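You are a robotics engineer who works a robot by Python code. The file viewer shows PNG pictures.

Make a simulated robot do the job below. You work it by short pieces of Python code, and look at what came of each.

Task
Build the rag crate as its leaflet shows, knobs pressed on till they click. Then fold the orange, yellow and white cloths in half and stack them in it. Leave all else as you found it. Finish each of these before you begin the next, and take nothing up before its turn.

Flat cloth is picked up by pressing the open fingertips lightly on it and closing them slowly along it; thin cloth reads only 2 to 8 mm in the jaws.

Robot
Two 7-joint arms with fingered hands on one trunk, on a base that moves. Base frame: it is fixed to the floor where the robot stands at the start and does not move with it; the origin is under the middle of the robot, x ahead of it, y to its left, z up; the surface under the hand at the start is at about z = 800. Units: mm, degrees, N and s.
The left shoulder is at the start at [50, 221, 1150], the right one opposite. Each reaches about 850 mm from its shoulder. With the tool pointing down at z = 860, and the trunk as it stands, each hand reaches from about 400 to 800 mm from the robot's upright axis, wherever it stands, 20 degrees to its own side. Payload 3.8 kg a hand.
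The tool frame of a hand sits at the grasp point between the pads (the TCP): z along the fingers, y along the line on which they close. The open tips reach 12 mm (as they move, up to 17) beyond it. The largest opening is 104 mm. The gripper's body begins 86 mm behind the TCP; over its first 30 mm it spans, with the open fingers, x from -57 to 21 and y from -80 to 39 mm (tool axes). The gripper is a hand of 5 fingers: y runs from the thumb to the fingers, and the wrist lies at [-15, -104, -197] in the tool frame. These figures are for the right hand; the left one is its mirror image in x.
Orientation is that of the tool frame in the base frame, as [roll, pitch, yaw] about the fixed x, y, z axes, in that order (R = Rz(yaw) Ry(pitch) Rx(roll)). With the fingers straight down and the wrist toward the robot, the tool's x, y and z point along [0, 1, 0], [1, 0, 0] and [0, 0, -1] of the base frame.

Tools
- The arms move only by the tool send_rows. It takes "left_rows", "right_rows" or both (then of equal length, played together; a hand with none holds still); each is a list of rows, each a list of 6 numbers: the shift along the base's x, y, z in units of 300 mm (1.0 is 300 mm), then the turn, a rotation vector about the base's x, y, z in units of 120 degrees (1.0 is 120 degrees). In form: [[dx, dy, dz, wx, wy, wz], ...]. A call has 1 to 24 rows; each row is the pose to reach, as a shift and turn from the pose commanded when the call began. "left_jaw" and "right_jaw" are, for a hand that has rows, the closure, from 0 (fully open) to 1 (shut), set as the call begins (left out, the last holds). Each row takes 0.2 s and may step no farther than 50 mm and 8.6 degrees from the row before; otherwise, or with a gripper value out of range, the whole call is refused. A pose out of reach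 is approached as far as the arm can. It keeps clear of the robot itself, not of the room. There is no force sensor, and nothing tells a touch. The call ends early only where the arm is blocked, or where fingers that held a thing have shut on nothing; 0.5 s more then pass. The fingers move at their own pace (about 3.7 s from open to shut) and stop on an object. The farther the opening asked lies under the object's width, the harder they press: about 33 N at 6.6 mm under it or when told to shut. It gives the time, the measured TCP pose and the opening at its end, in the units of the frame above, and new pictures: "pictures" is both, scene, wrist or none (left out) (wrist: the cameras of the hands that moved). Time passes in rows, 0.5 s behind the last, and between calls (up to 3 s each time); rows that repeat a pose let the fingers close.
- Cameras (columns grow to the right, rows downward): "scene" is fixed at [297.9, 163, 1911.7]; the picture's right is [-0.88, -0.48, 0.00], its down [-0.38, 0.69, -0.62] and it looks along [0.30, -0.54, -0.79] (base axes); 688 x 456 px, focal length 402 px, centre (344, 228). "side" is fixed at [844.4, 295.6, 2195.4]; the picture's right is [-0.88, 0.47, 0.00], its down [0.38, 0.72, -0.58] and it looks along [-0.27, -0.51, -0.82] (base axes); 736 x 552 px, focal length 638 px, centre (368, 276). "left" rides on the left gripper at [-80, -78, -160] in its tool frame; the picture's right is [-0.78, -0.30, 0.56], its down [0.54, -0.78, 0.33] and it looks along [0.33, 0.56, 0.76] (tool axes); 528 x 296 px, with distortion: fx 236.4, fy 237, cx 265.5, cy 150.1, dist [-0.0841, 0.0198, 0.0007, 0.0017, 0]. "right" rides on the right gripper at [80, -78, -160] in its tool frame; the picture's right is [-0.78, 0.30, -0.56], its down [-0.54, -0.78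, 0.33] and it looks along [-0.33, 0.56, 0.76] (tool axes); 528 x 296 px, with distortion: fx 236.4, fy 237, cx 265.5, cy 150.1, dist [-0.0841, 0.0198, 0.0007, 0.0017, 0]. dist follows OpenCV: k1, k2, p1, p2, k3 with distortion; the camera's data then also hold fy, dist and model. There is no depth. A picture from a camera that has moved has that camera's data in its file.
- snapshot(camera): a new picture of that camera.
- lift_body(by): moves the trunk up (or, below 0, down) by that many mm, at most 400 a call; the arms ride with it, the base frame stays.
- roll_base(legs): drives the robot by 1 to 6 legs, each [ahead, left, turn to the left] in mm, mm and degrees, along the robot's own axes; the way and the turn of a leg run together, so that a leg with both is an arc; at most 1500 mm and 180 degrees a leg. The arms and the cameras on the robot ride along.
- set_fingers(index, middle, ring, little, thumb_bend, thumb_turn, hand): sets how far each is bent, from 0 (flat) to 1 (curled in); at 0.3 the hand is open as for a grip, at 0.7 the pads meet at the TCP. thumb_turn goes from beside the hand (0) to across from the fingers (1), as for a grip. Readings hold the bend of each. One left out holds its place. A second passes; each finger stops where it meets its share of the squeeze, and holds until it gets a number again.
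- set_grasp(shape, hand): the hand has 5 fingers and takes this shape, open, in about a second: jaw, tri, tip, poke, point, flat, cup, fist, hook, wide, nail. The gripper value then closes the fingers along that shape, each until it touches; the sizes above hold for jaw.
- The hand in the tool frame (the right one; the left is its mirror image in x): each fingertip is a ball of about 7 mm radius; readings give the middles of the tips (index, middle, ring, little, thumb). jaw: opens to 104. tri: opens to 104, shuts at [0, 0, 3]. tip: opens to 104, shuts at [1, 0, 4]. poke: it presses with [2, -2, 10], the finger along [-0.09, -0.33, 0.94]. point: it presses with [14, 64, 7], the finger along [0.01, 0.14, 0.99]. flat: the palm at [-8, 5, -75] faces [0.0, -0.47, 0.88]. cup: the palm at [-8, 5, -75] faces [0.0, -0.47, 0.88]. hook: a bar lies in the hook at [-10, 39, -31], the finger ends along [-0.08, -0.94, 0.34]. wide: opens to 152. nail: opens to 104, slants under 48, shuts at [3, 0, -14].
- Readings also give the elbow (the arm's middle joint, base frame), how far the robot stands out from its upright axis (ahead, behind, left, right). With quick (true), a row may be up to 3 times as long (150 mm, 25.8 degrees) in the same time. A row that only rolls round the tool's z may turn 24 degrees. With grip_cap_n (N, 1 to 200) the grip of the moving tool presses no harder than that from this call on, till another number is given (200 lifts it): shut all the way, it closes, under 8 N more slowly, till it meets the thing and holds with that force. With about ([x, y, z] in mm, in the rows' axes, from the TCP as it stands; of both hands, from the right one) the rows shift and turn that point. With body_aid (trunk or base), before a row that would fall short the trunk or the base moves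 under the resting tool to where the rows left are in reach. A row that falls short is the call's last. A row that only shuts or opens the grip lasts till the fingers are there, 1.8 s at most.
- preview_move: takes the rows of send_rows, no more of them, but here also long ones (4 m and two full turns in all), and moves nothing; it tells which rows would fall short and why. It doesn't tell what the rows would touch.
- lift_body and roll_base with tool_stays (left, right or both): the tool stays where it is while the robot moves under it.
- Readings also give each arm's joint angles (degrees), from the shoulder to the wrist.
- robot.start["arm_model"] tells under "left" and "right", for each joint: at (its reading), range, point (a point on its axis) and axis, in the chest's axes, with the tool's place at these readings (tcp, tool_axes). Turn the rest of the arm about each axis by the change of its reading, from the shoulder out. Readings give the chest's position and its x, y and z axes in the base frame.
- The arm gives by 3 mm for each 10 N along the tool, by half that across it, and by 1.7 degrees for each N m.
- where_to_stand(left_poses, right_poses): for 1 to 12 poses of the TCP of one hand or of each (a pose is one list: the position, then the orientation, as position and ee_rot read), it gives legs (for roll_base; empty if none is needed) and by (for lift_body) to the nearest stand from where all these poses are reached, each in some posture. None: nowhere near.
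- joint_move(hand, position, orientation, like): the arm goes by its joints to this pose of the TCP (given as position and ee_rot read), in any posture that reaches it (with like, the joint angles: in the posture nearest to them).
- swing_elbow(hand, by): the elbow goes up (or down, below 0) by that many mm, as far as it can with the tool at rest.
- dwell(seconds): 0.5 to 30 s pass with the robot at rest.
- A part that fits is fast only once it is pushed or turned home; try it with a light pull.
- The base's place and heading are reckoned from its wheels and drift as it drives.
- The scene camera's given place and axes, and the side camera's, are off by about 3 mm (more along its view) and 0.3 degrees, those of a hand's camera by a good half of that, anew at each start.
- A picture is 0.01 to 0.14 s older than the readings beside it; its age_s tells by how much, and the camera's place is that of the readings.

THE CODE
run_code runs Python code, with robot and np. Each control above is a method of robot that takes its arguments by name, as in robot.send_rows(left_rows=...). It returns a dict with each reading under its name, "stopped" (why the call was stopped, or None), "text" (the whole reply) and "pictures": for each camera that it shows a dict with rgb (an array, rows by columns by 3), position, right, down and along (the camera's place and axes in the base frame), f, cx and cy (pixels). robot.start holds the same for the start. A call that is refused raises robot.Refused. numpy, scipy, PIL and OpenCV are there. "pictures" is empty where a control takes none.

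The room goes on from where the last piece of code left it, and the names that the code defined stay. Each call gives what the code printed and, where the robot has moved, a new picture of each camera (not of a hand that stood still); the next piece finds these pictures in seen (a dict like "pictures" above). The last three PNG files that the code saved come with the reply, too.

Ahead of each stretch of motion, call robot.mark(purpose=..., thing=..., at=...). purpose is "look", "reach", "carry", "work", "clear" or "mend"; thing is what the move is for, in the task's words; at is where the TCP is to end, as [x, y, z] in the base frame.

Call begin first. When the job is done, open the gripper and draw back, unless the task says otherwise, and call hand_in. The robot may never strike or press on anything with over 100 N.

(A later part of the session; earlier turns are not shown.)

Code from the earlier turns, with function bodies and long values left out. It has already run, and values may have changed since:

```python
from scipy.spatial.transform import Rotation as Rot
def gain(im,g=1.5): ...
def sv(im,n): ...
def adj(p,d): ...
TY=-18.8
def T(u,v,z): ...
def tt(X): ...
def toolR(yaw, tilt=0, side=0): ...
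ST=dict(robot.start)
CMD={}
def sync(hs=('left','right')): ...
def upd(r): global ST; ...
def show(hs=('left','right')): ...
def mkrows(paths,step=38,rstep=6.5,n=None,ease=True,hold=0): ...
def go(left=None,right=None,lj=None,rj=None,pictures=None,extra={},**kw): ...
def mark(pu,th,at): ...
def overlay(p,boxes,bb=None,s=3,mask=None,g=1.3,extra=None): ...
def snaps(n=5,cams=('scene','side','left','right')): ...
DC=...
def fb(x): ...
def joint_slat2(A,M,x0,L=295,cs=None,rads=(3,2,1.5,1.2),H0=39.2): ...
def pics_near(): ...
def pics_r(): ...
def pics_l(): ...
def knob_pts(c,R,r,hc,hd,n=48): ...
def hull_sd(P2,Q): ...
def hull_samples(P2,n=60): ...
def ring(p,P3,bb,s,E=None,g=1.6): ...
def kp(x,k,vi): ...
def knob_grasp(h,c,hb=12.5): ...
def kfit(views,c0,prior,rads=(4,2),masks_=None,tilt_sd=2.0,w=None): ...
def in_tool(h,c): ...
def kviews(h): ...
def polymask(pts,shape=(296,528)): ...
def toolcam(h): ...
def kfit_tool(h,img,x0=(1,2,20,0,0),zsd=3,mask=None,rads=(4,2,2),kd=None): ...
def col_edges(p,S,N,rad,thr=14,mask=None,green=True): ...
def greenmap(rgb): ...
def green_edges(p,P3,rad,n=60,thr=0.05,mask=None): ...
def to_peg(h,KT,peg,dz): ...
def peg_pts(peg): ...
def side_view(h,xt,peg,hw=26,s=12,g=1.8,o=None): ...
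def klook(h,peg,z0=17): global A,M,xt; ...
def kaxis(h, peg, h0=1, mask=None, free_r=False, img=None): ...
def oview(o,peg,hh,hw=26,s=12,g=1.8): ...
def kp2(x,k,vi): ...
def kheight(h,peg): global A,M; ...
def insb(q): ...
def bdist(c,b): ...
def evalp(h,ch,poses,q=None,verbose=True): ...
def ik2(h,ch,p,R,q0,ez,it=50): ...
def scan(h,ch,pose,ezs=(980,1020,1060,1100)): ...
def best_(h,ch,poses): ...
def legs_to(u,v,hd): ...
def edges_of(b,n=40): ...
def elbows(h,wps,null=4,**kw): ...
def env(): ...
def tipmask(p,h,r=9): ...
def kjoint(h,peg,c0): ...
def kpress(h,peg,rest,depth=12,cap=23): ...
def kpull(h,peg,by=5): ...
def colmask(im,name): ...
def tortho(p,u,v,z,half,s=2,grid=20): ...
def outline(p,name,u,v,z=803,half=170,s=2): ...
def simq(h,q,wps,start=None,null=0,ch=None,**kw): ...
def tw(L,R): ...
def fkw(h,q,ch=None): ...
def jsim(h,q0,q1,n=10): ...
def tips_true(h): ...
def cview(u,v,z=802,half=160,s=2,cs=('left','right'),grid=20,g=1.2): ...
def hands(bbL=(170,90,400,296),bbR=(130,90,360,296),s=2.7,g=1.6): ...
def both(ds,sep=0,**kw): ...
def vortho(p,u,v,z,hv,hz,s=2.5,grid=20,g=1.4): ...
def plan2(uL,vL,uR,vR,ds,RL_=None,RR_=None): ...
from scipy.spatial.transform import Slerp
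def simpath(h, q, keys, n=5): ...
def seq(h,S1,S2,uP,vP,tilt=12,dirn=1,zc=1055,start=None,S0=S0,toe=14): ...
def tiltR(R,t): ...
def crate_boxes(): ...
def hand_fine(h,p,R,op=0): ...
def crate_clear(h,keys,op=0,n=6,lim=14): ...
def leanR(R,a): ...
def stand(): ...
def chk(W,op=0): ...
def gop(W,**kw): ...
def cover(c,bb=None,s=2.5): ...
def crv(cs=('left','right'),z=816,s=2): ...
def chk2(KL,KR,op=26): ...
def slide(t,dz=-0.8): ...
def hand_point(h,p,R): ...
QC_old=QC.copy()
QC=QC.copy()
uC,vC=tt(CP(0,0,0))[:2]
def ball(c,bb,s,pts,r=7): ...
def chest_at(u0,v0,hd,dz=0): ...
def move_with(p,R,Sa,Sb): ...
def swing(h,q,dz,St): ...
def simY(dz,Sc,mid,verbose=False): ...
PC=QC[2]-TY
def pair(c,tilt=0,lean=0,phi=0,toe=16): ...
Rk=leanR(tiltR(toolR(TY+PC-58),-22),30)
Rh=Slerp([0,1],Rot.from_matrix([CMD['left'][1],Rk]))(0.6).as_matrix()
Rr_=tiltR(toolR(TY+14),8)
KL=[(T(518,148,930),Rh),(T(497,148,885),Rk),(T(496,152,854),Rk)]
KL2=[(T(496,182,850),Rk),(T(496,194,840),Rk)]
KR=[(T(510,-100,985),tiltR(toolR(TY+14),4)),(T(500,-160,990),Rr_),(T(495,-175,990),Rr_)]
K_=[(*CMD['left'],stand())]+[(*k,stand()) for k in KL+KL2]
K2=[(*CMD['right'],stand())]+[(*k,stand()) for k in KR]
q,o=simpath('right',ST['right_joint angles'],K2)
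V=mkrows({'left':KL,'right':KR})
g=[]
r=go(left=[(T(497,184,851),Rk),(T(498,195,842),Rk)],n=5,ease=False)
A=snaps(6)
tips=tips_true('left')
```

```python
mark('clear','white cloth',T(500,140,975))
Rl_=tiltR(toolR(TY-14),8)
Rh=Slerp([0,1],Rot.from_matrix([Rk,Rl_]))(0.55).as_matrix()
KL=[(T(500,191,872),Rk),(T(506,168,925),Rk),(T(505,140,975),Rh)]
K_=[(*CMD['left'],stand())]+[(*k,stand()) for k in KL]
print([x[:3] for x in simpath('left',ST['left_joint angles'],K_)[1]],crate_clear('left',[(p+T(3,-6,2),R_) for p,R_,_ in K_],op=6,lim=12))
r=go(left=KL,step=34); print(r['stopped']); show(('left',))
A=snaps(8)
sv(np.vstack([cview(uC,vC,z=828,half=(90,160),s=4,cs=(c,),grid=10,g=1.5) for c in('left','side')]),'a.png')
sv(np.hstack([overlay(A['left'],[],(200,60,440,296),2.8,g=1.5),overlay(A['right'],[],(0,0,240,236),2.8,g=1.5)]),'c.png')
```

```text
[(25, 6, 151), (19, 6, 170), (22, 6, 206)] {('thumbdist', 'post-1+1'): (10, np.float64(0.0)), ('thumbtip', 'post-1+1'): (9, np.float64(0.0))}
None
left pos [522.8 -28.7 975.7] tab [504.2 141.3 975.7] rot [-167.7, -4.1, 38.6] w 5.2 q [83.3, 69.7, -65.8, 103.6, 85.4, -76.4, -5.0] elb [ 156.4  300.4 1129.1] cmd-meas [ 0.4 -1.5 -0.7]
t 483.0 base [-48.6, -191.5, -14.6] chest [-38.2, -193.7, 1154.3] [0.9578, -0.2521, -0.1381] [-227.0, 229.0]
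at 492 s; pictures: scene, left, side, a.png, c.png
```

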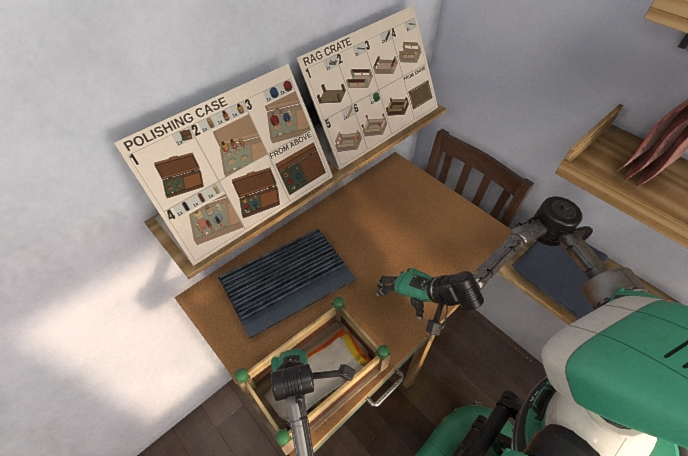

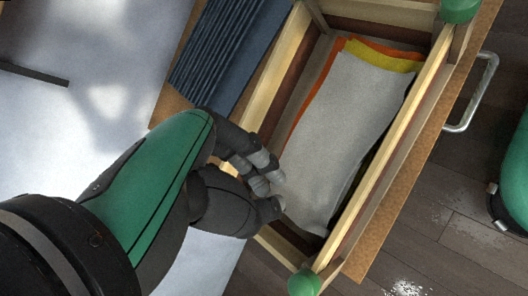

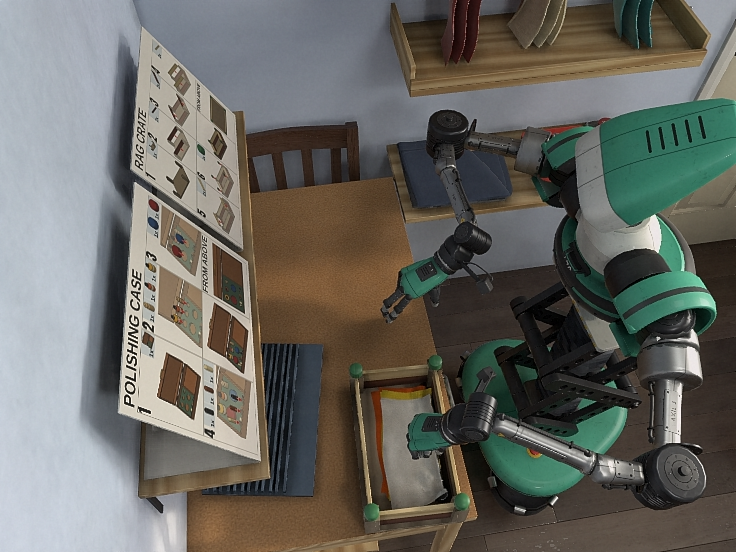

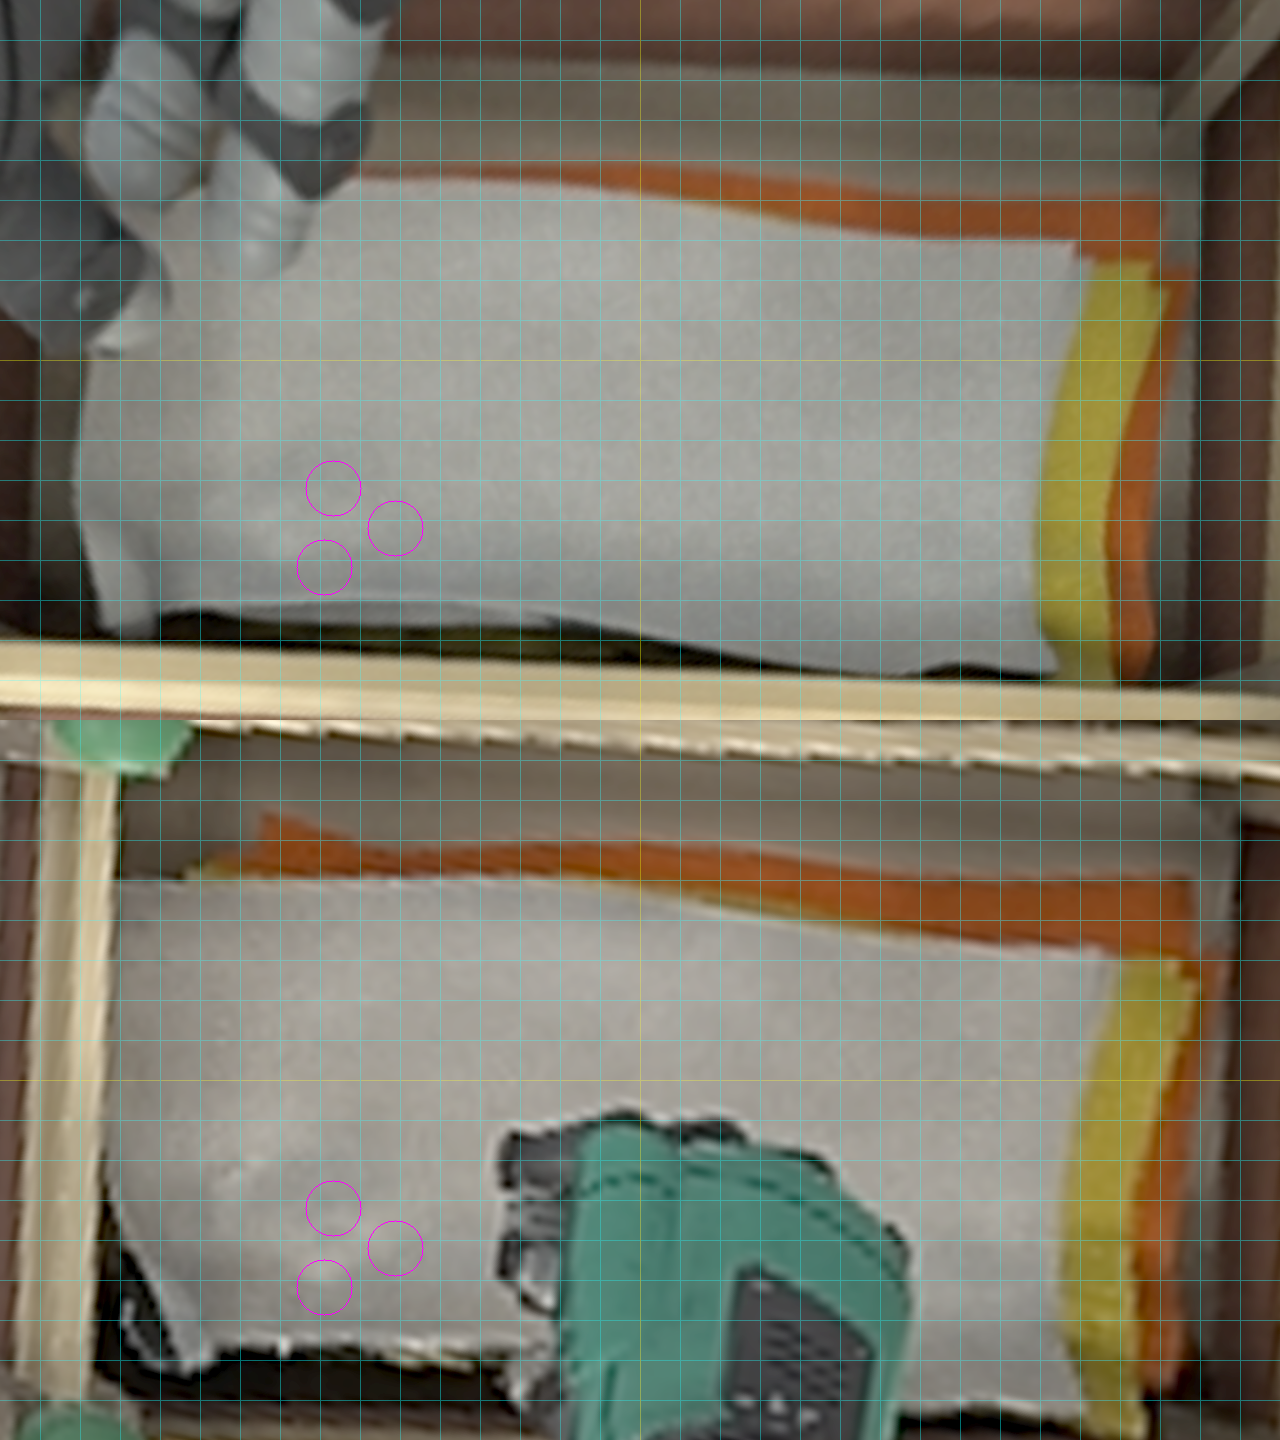

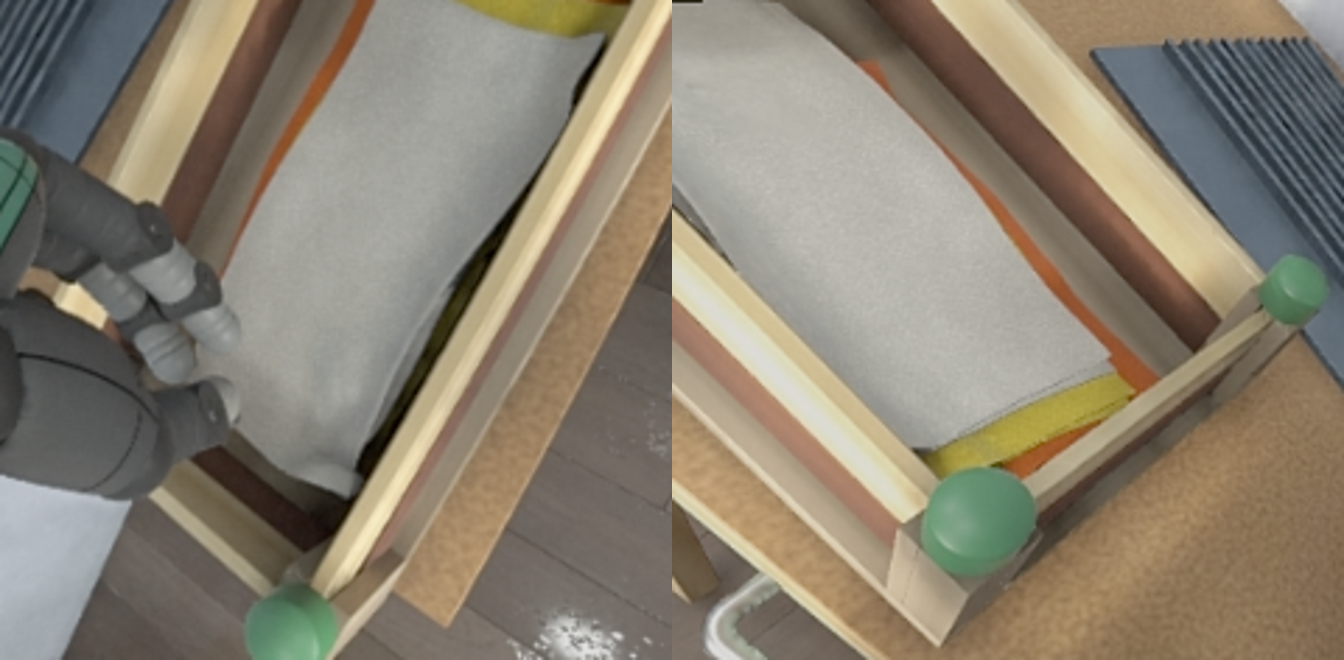

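```python
mark('clear','rag crate',T(340,150,1010))
r=go(left=[(T(500,135,1010),Rl_)],lj=0,n=5); print(r['stopped'])
r=upd(robot.roll_base(legs=[[-170,25,0]])); sync(); print(r['stopped']); show()
A=snaps(8)
sv(np.hstack([overlay(A['scene'],[],(215,270,415,456),3.4,g=1.4),overlay(A['side'],[],(320,340,520,526),3.4,g=1.4)]),'a.png')
st=robot.start['pictures']
sv(np.vstack([np.hstack([st['side']['rgb'],A['side']['rgb'].astype(np.uint8)]),np.pad(np.hstack([st['scene']['rgb'],A['scene']['rgb'].astype(np.uint8)]),((0,0),(0,96),(0,0)))]),'b.png')
sv(np.vstack([overlay(A[c],[],None,2.2,g=1.4) for c in('left','right')]),'c.png')
```

```text
None
None
left pos [ 360.9   36.1 1009.1] tab [ 330.   150.5 1009.1] rot [172.1, -1.8, 57.4] w 95.4 q [78.9, 85.2, -62.9, 120.5, 76.7, -55.5, 20.3] elb [ -89.7  331.7 1145.1] cmd-meas [0. 0. 0.]
right pos [ 255.8 -257.2  989.7] tab [ 325.  -161.   989.7] rot [172.2, 1.9, 85.2] w 96.4 q [97.7, 35.9, -85.7, 122.7, 48.0, -84.8, 76.9] elb [ 176.1 -529.4 1150. ] cmd-meas [0. 0. 0.]
t 495.9 base [-207.3, -123.5, -14.6] chest [-193.8, -127.5, 1154.4] [0.9583, -0.2494, -0.1395] [-227.0, 229.0]
at 505 s; pictures: scene, right, left, side, a.png, b.png, c.png
```

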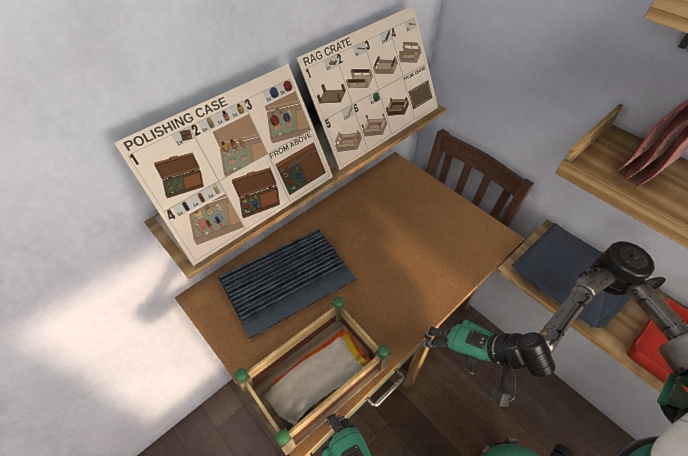

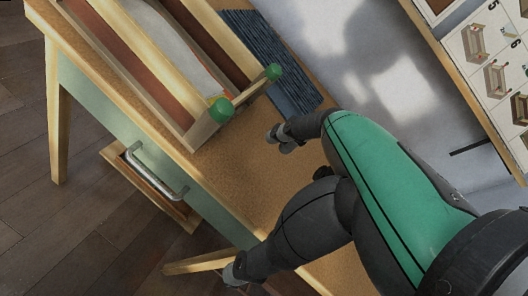

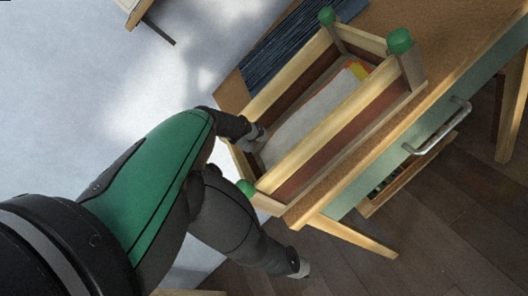

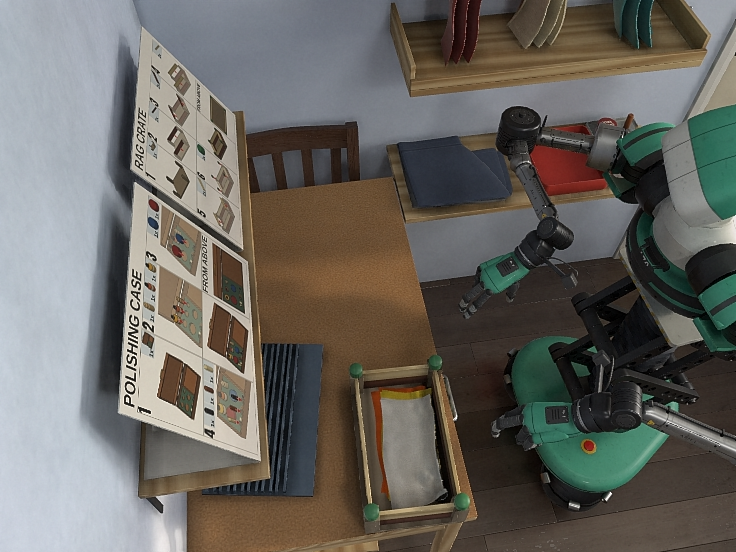

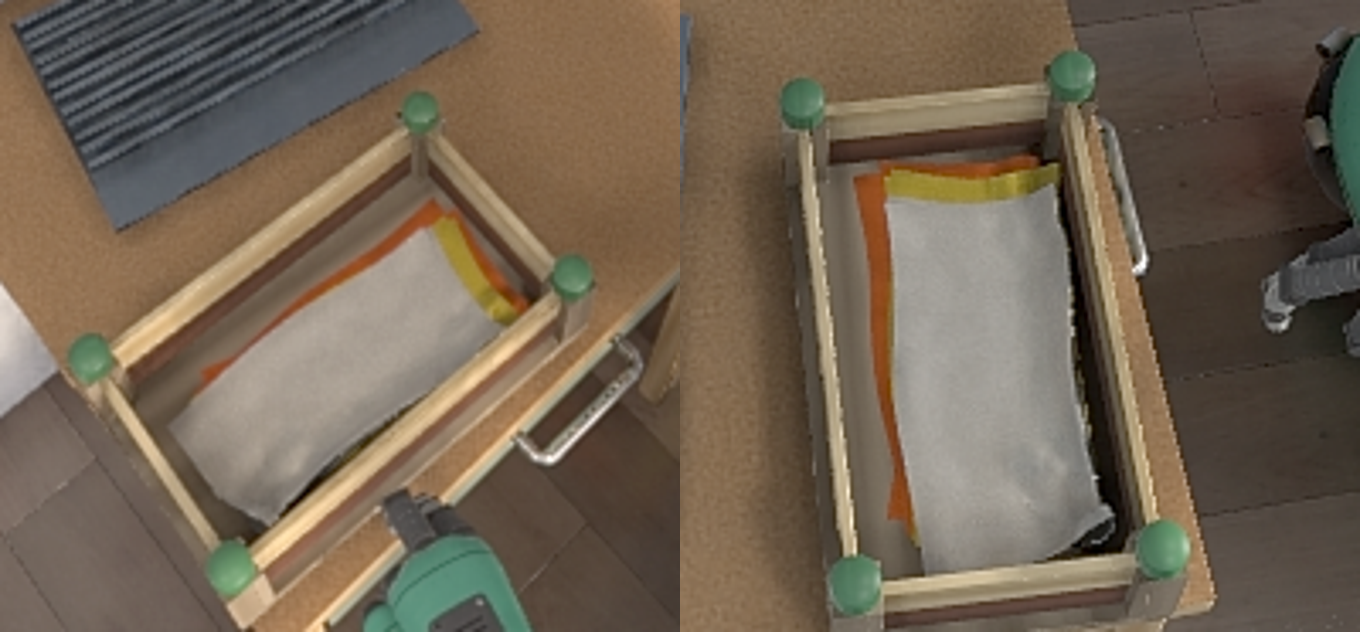

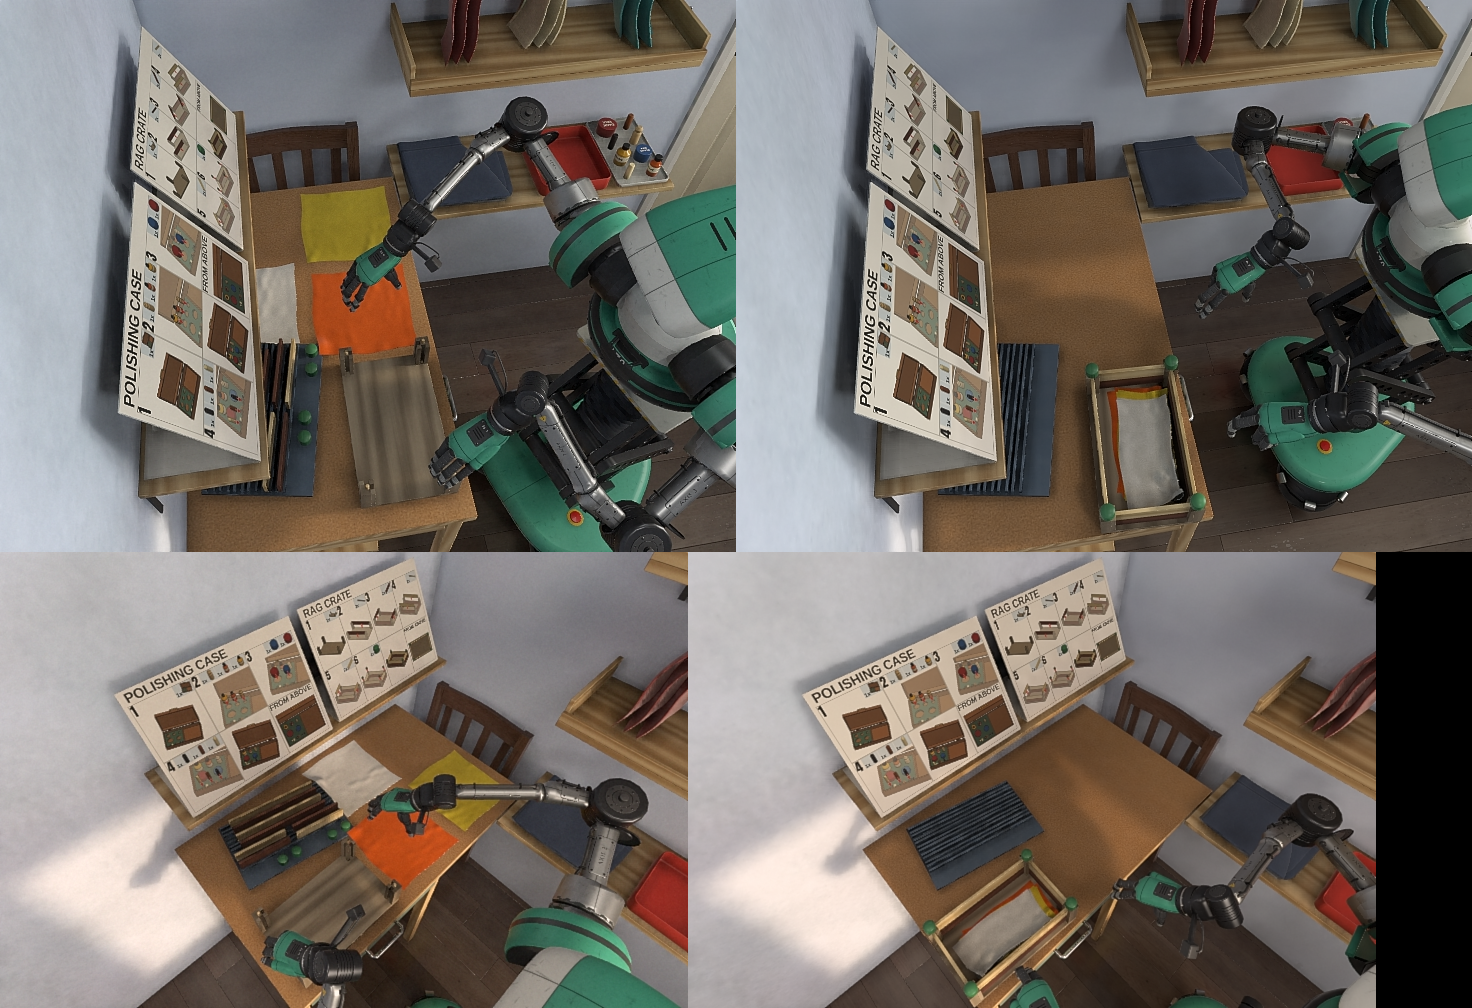

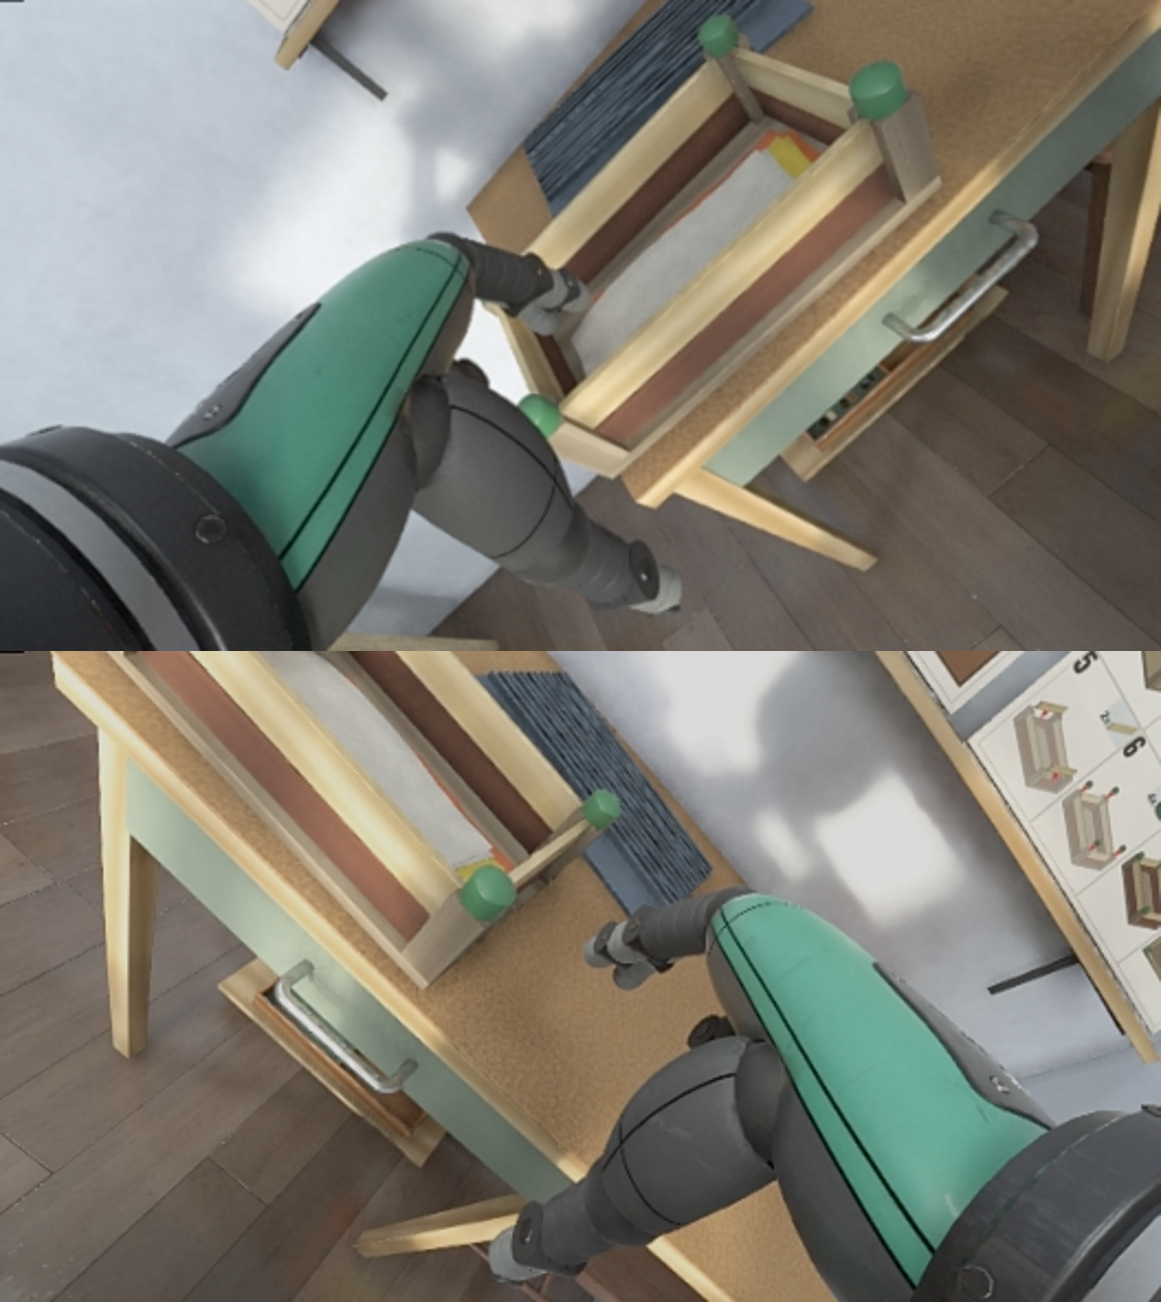

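```python
A0={c:st[c] for c in('scene','side')}
ims=[]
for src in(A0,A):
    ims.append(np.hstack([gain(tortho(adj(src[c],DC[c]),545,35,806,(150,225),1.5,20),1.3) for c in('side','scene')]))
sv(np.vstack(ims),'a.png')
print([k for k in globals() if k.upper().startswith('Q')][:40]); print(QC_old[:3],QC[:3])
```

```text
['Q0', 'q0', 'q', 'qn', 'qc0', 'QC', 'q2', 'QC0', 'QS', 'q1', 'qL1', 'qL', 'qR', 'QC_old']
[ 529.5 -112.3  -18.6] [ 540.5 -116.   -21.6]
at 505 s; pictures: a.png
```

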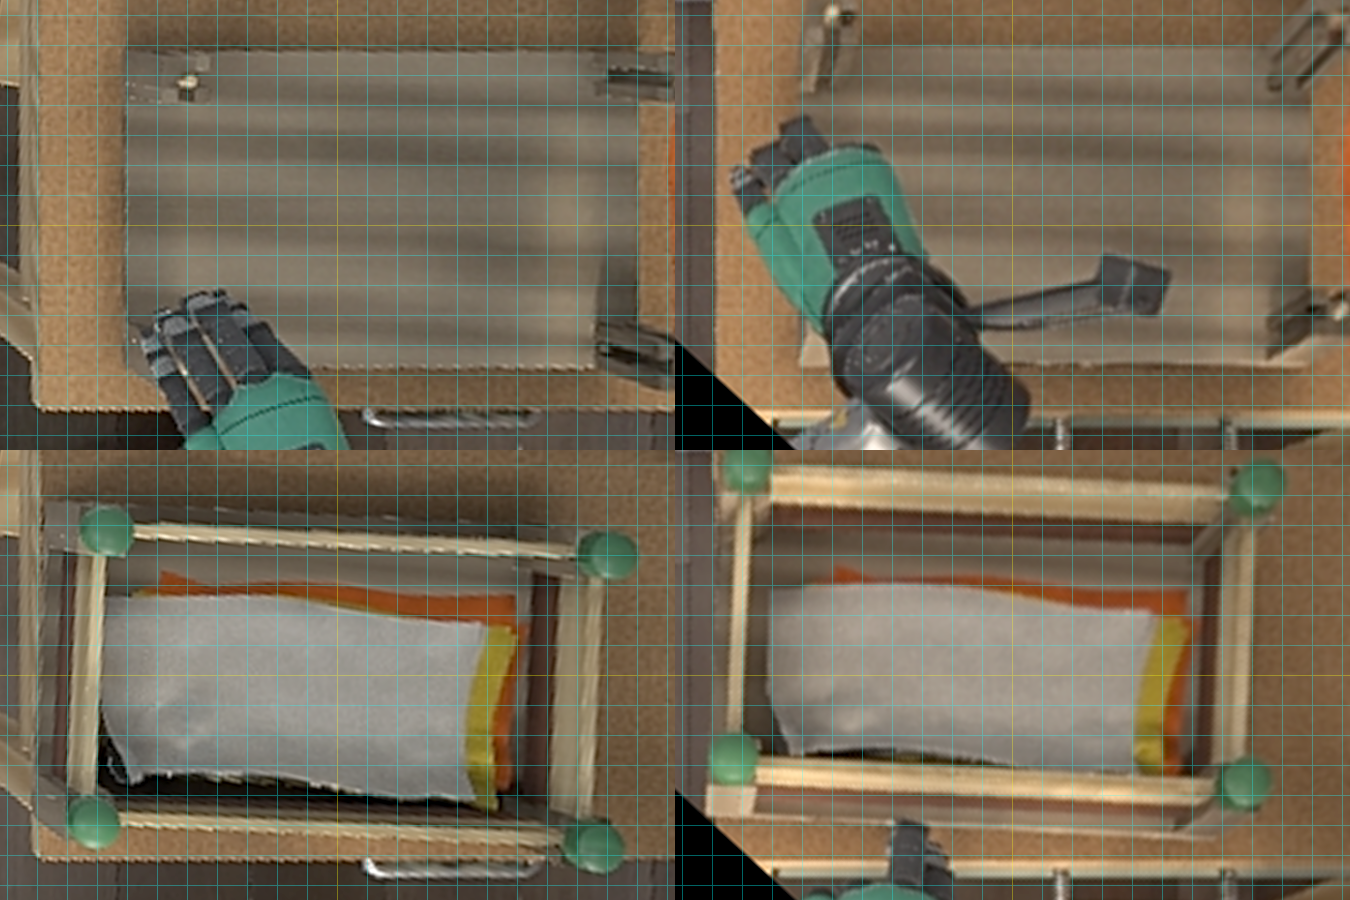

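```python
print(np.round(ST['left_fingertips'],1))
Sd=stand(); Se=(-10,-170,Sd[2],0)
Rp=leanR(toolR(TY+6),-18)
ti,tth=np.array([-8.5,41.5,4]),np.array([0.8,-42.5,3]); print(tt(Rp@ti),tt(Rp@tth))
vc=64.4+159+7-tt(Rp@tth)[1]; print('contact v',vc)
KL=[(T(535,250,975),leanR(tiltR(toolR(TY),4),-10)),(T(556,vc+30,880),Rp),(T(556,vc+24,838),Rp)]
KP=[(T(556,vc-54,838),Rp)]
p1=move_with(*CMD['left'],Sd,Se); print(tt(p1[0]),tt(move_with(*CMD['right'],Sd,Se)[0]))
K_=[(*CMD['left'],Sd),(*p1,Se)]+[(*k,Se) for k in KL+KP]
q,o=simpath('left',ST['left_joint angles'],K_); print([x[:3] for x in o],[x[4] for x in o])
print(crate_clear('left',[k[:2] for k in K_[1:-1]]+[(T(556,vc,838),Rp)],op=70,lim=14))
```

```text
[[ -9.4  59.5   3.2]
 [  8.7  58.7   3.9]
 [ 25.2  -6.4 -55.7]
 [ 36.3  -6.8 -62. ]
 [ -0.4 -59.8   1.5]]
[42.2 -5.2 -2.5] [-42.4  -4.4  -1.7]
contact v 234.79540399525766
[ 476.5  164.2 1009.1] [ 471.5 -147.3  989.7]
[(24, 4, 323), (28, 4, 281), (51, 4, 220), (64, 4, 199), (55, 4, 184)] [[57, 344, 1145], [92, 338, 1130], [123, 325, 1101], [128, 321, 1088], [135, 317, 1086]]
{('thumbtip', 'short+1'): (-3, np.float64(4.0)), ('thumbmid', 'post-1+1'): (6, np.float64(4.0)), ('thumbdist', 'short+1'): (0, np.float64(4.0)), ('thumbmid', 'short+1'): (4, np.float64(4.0)), ('idx_t', 'short+1'): (3, np.float64(4.0)), ('thumbdist', 'post-1+1'): (13, np.float64(3.8)), ('thumbbase', 'post-1+1'): (12, np.float64(4.0)), ('idx_p', 'short+1'): (14, np.float64(4.0))}
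at 505 s; pictures: none, as the robot has not moved
```

```python
mark('mend','rag crate',T(556,vc-54,838))
r=upd(robot.roll_base(legs=legs_to(*Se[:3]))); sync(); print(r['stopped'])
r=go(left=KL,lj=1-70/104,step=36); print(r['stopped']); show(('left',))
A=snaps(6); tips=tips_true('left'); print([np.round(tt(t),1) for t in tips])
sv(ball('left',(60,0,528,296),2.6,tips),'a.png')
sv(np.hstack([cview(550,230,z=838,half=(130,90),s=2.4,cs=(c,),grid=10,g=1.4) for c in('left','side','scene')]),'b.png')
```

```text
None
None
left pos [610.3  66.1 837.1] tab [556.4 259.3 837.1] rot [-177.9, 17.8, 77.5] w 72.0 q [66.7, 68.0, -69.0, 78.4, 92.1, -42.2, 11.0] elb [ 127.9  322.5 1088.1] cmd-meas [-0.6 -0.3  0.9]
t 509.7 base [-61.3, -159.6, -14.6] chest [-51.0, -162.1, 1154.2] [0.9585, -0.2491, -0.1387] [-227.0, 229.0]
[array([600.3, 250.1, 838.1]), array([598.1, 267.5, 832.4]), array([515. , 251.3, 839. ])]
at 516 s; pictures: scene, right, left, side, a.png, b.png
```

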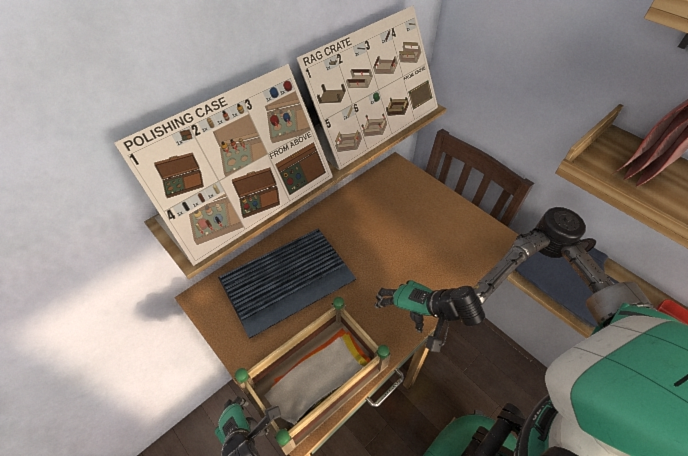

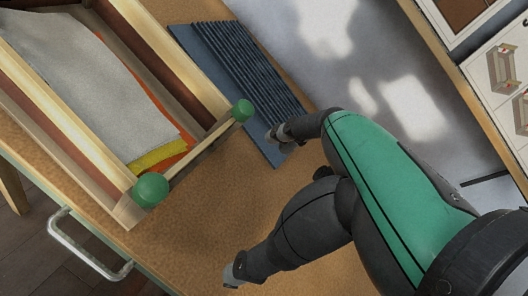

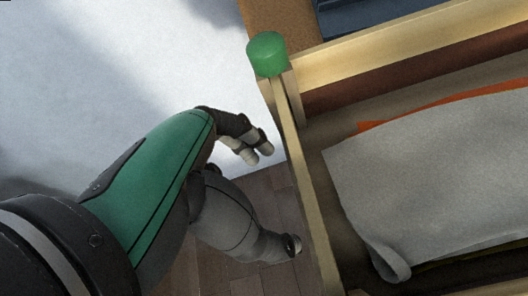

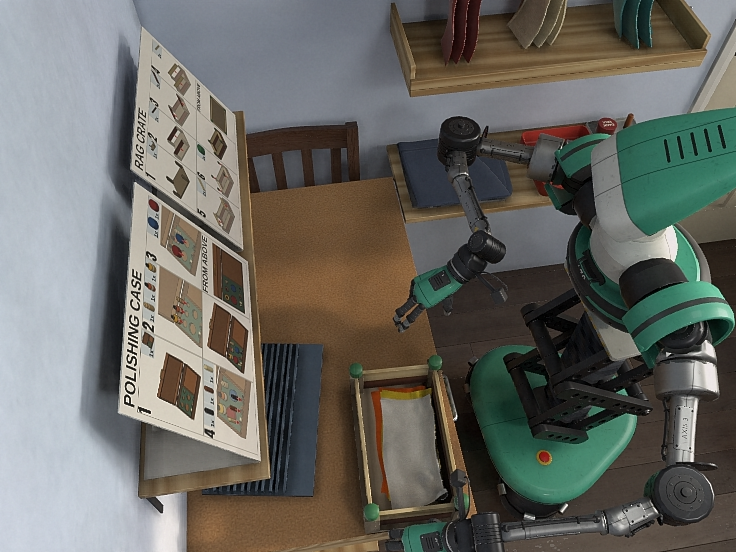

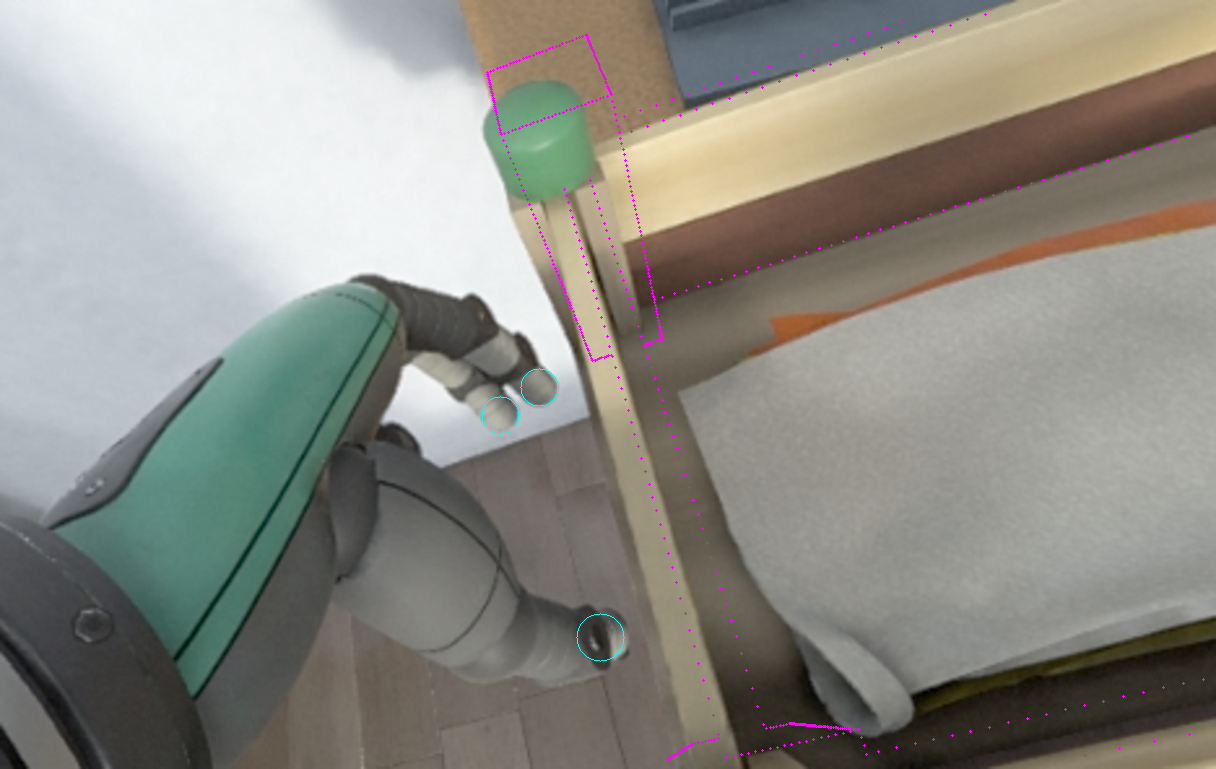

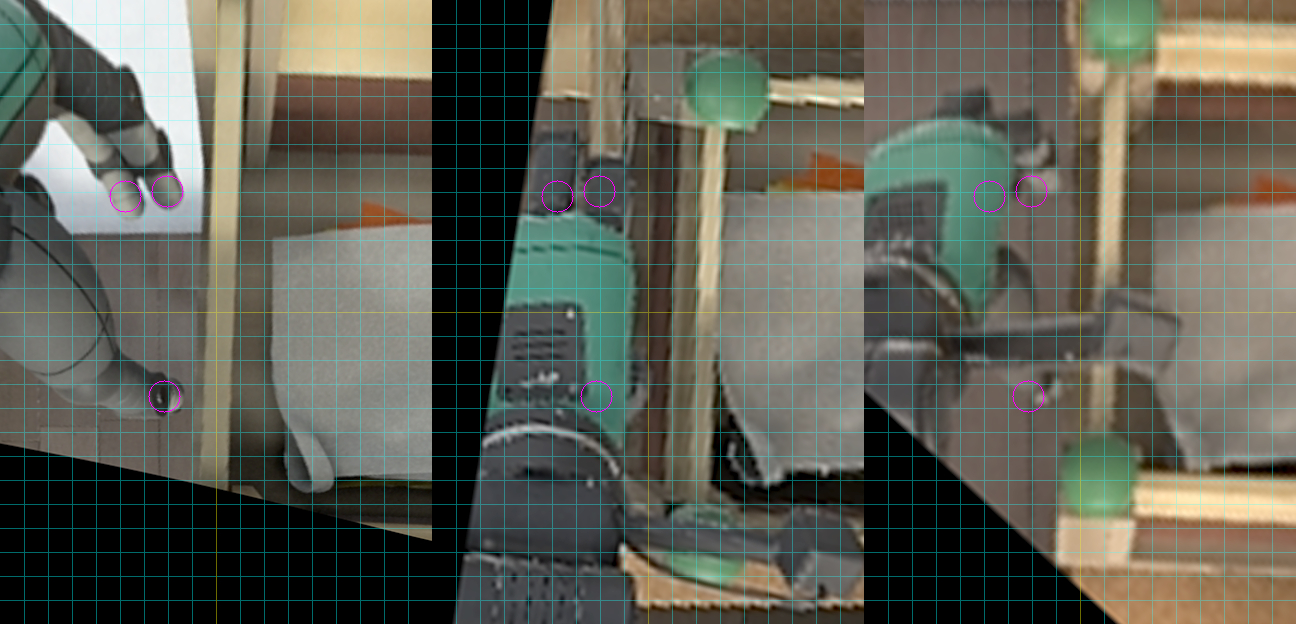

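```python
mark('mend','rag crate',T(556,190,838))
r=go(left=[(T(556,190,838),Rp)],n=9); print(r['stopped']); show(('left',))
A=snaps(6)
sv(np.vstack([np.hstack([gain(tortho(adj(src[c],DC[c]),545,35,806,(150,225),1.5,20),1.3) for c in('side','scene')]) for src in(A0,A)]),'a.png')
```

```text
None
left pos [588.8   2.9 837.8] tab [556.5 192.5 837.8] rot [-178.0, 17.7, 77.5] w 62.4 q [66.9, 66.8, -70.4, 88.6, 78.9, -41.9, 28.2] elb [ 133.   319.8 1085.1] cmd-meas [-1.2 -2.2  0.2]
t 519.1 base [-61.3, -159.7, -14.6] chest [-50.5, -161.8, 1154.1] [0.9584, -0.2492, -0.139] [-227.0, 229.0]
at 526 s; pictures: scene, left, side, a.png
```

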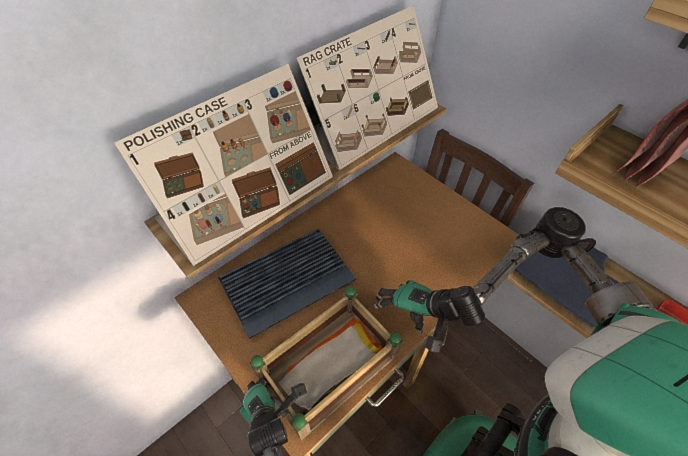

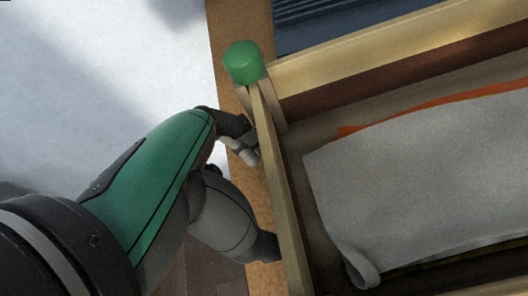

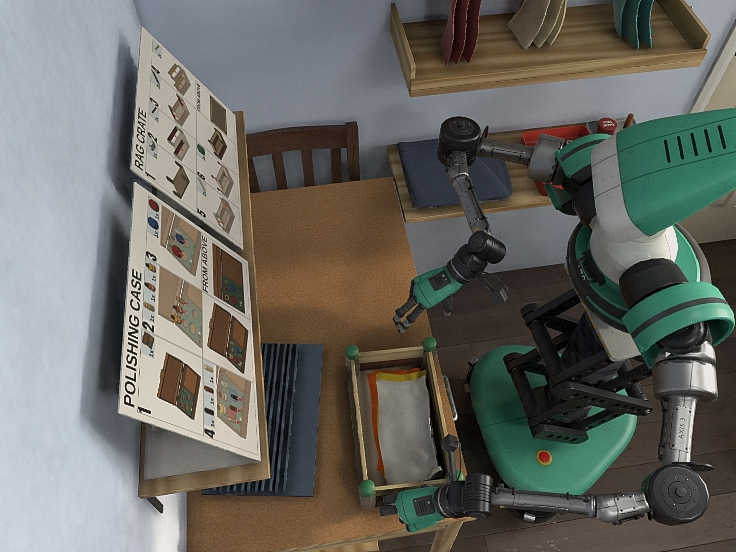

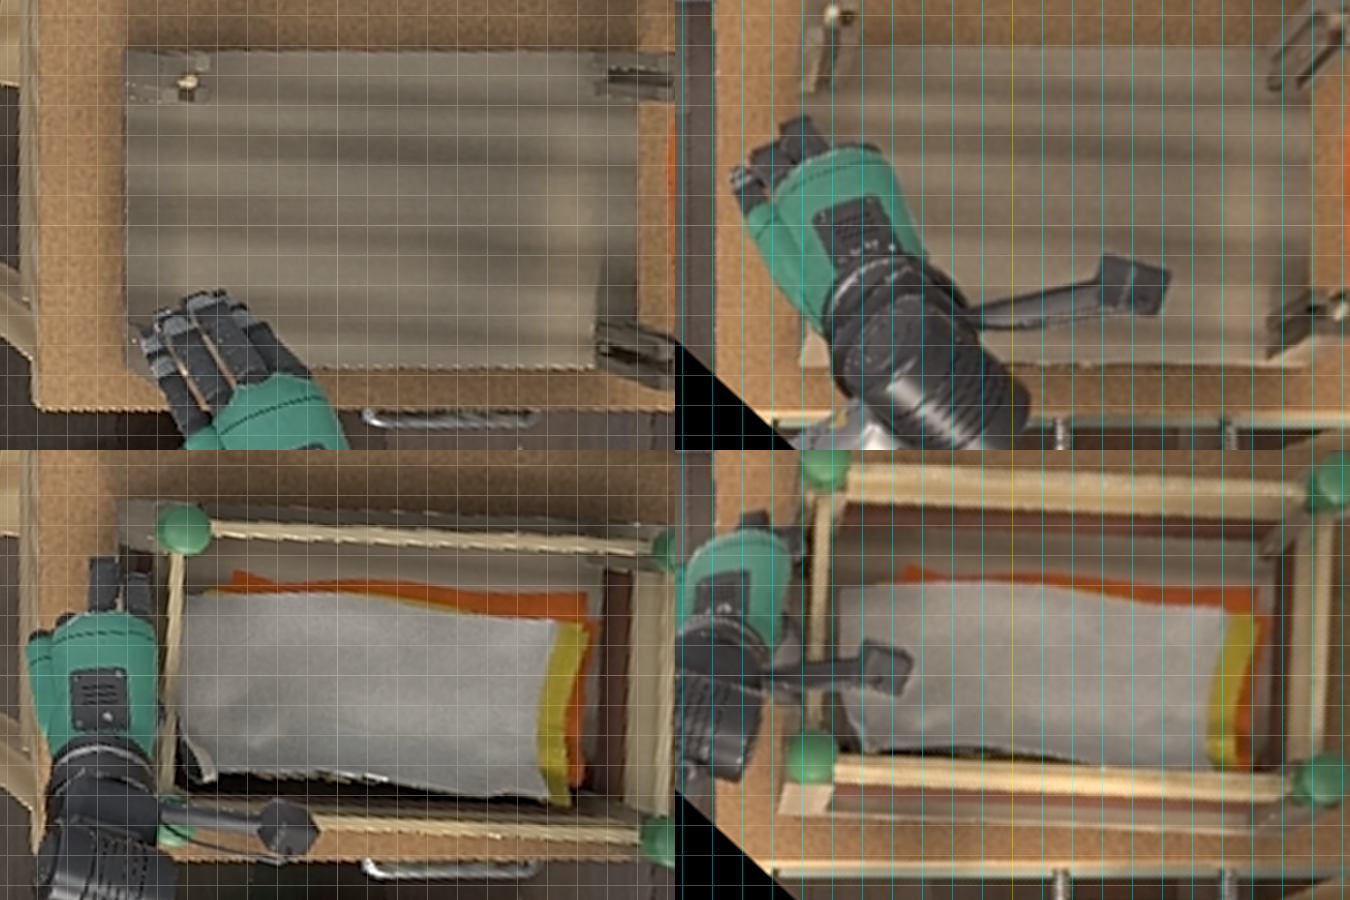

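```python
mark('clear','rag crate',T(340,200,1010))
KL=[(T(556,222,845),Rp),(T(548,228,940),leanR(toolR(TY+2),-12)),(T(505,185,1010),tiltR(toolR(TY-8),8))]
K_=[(*CMD['left'],stand())]+[(*k,stand()) for k in KL]
print([x[:3] for x in simpath('left',ST['left_joint angles'],K_)[1]])
r=go(left=KL[:2],step=34); print(r['stopped'])
r=go(left=KL[2:],lj=0,step=30); print(r['stopped'])
r=upd(robot.roll_base(legs=[[-170,0,0]])); sync(); print(r['stopped']); show()
A=snaps(8)
sv(np.hstack([overlay(A['scene'],[],(225,265,425,451),3.4,g=1.4),overlay(A['side'],[],(310,325,510,511),3.4,g=1.4)]),'a.png')
sv(np.hstack([cview(552,15,z=905,half=(150,210),s=1.6,cs=(c,),grid=20,g=1.3) for c in('side','scene')]),'b.png')
sv(np.vstack([overlay(A[c],[],None,2.2,g=1.4) for c in('left','right')]),'c.png')
```

```text
[(56, 4, 187), (52, 4, 206), (30, 4, 259)]
None
None
None
left pos [ 368.8   58.3 1009.5] tab [ 330.3  174.  1009.5] rot [172.3, -1.0, 63.7] w 102.0 q [79.2, 80.7, -62.9, 114.0, 72.9, -57.7, 24.1] elb [ -97.3  329.3 1139. ] cmd-meas [0. 0. 0.]
right pos [ 231.4 -246.   989.6] tab [ 298.3 -158.3  989.6] rot [172.2, 1.9, 85.6] w 96.4 q [97.6, 35.9, -85.8, 122.7, 47.8, -84.6, 77.0] elb [ 151.1 -527.4 1151. ] cmd-meas [0. 0. 0.]
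t 532.1 base [-231.2, -114.3, -14.1] chest [-219.3, -118.8, 1155.1] [0.9599, -0.2437, -0.1385] [-228.0, 228.0]
at 541 s; pictures: scene, right, left, side, a.png, b.png, c.png
```

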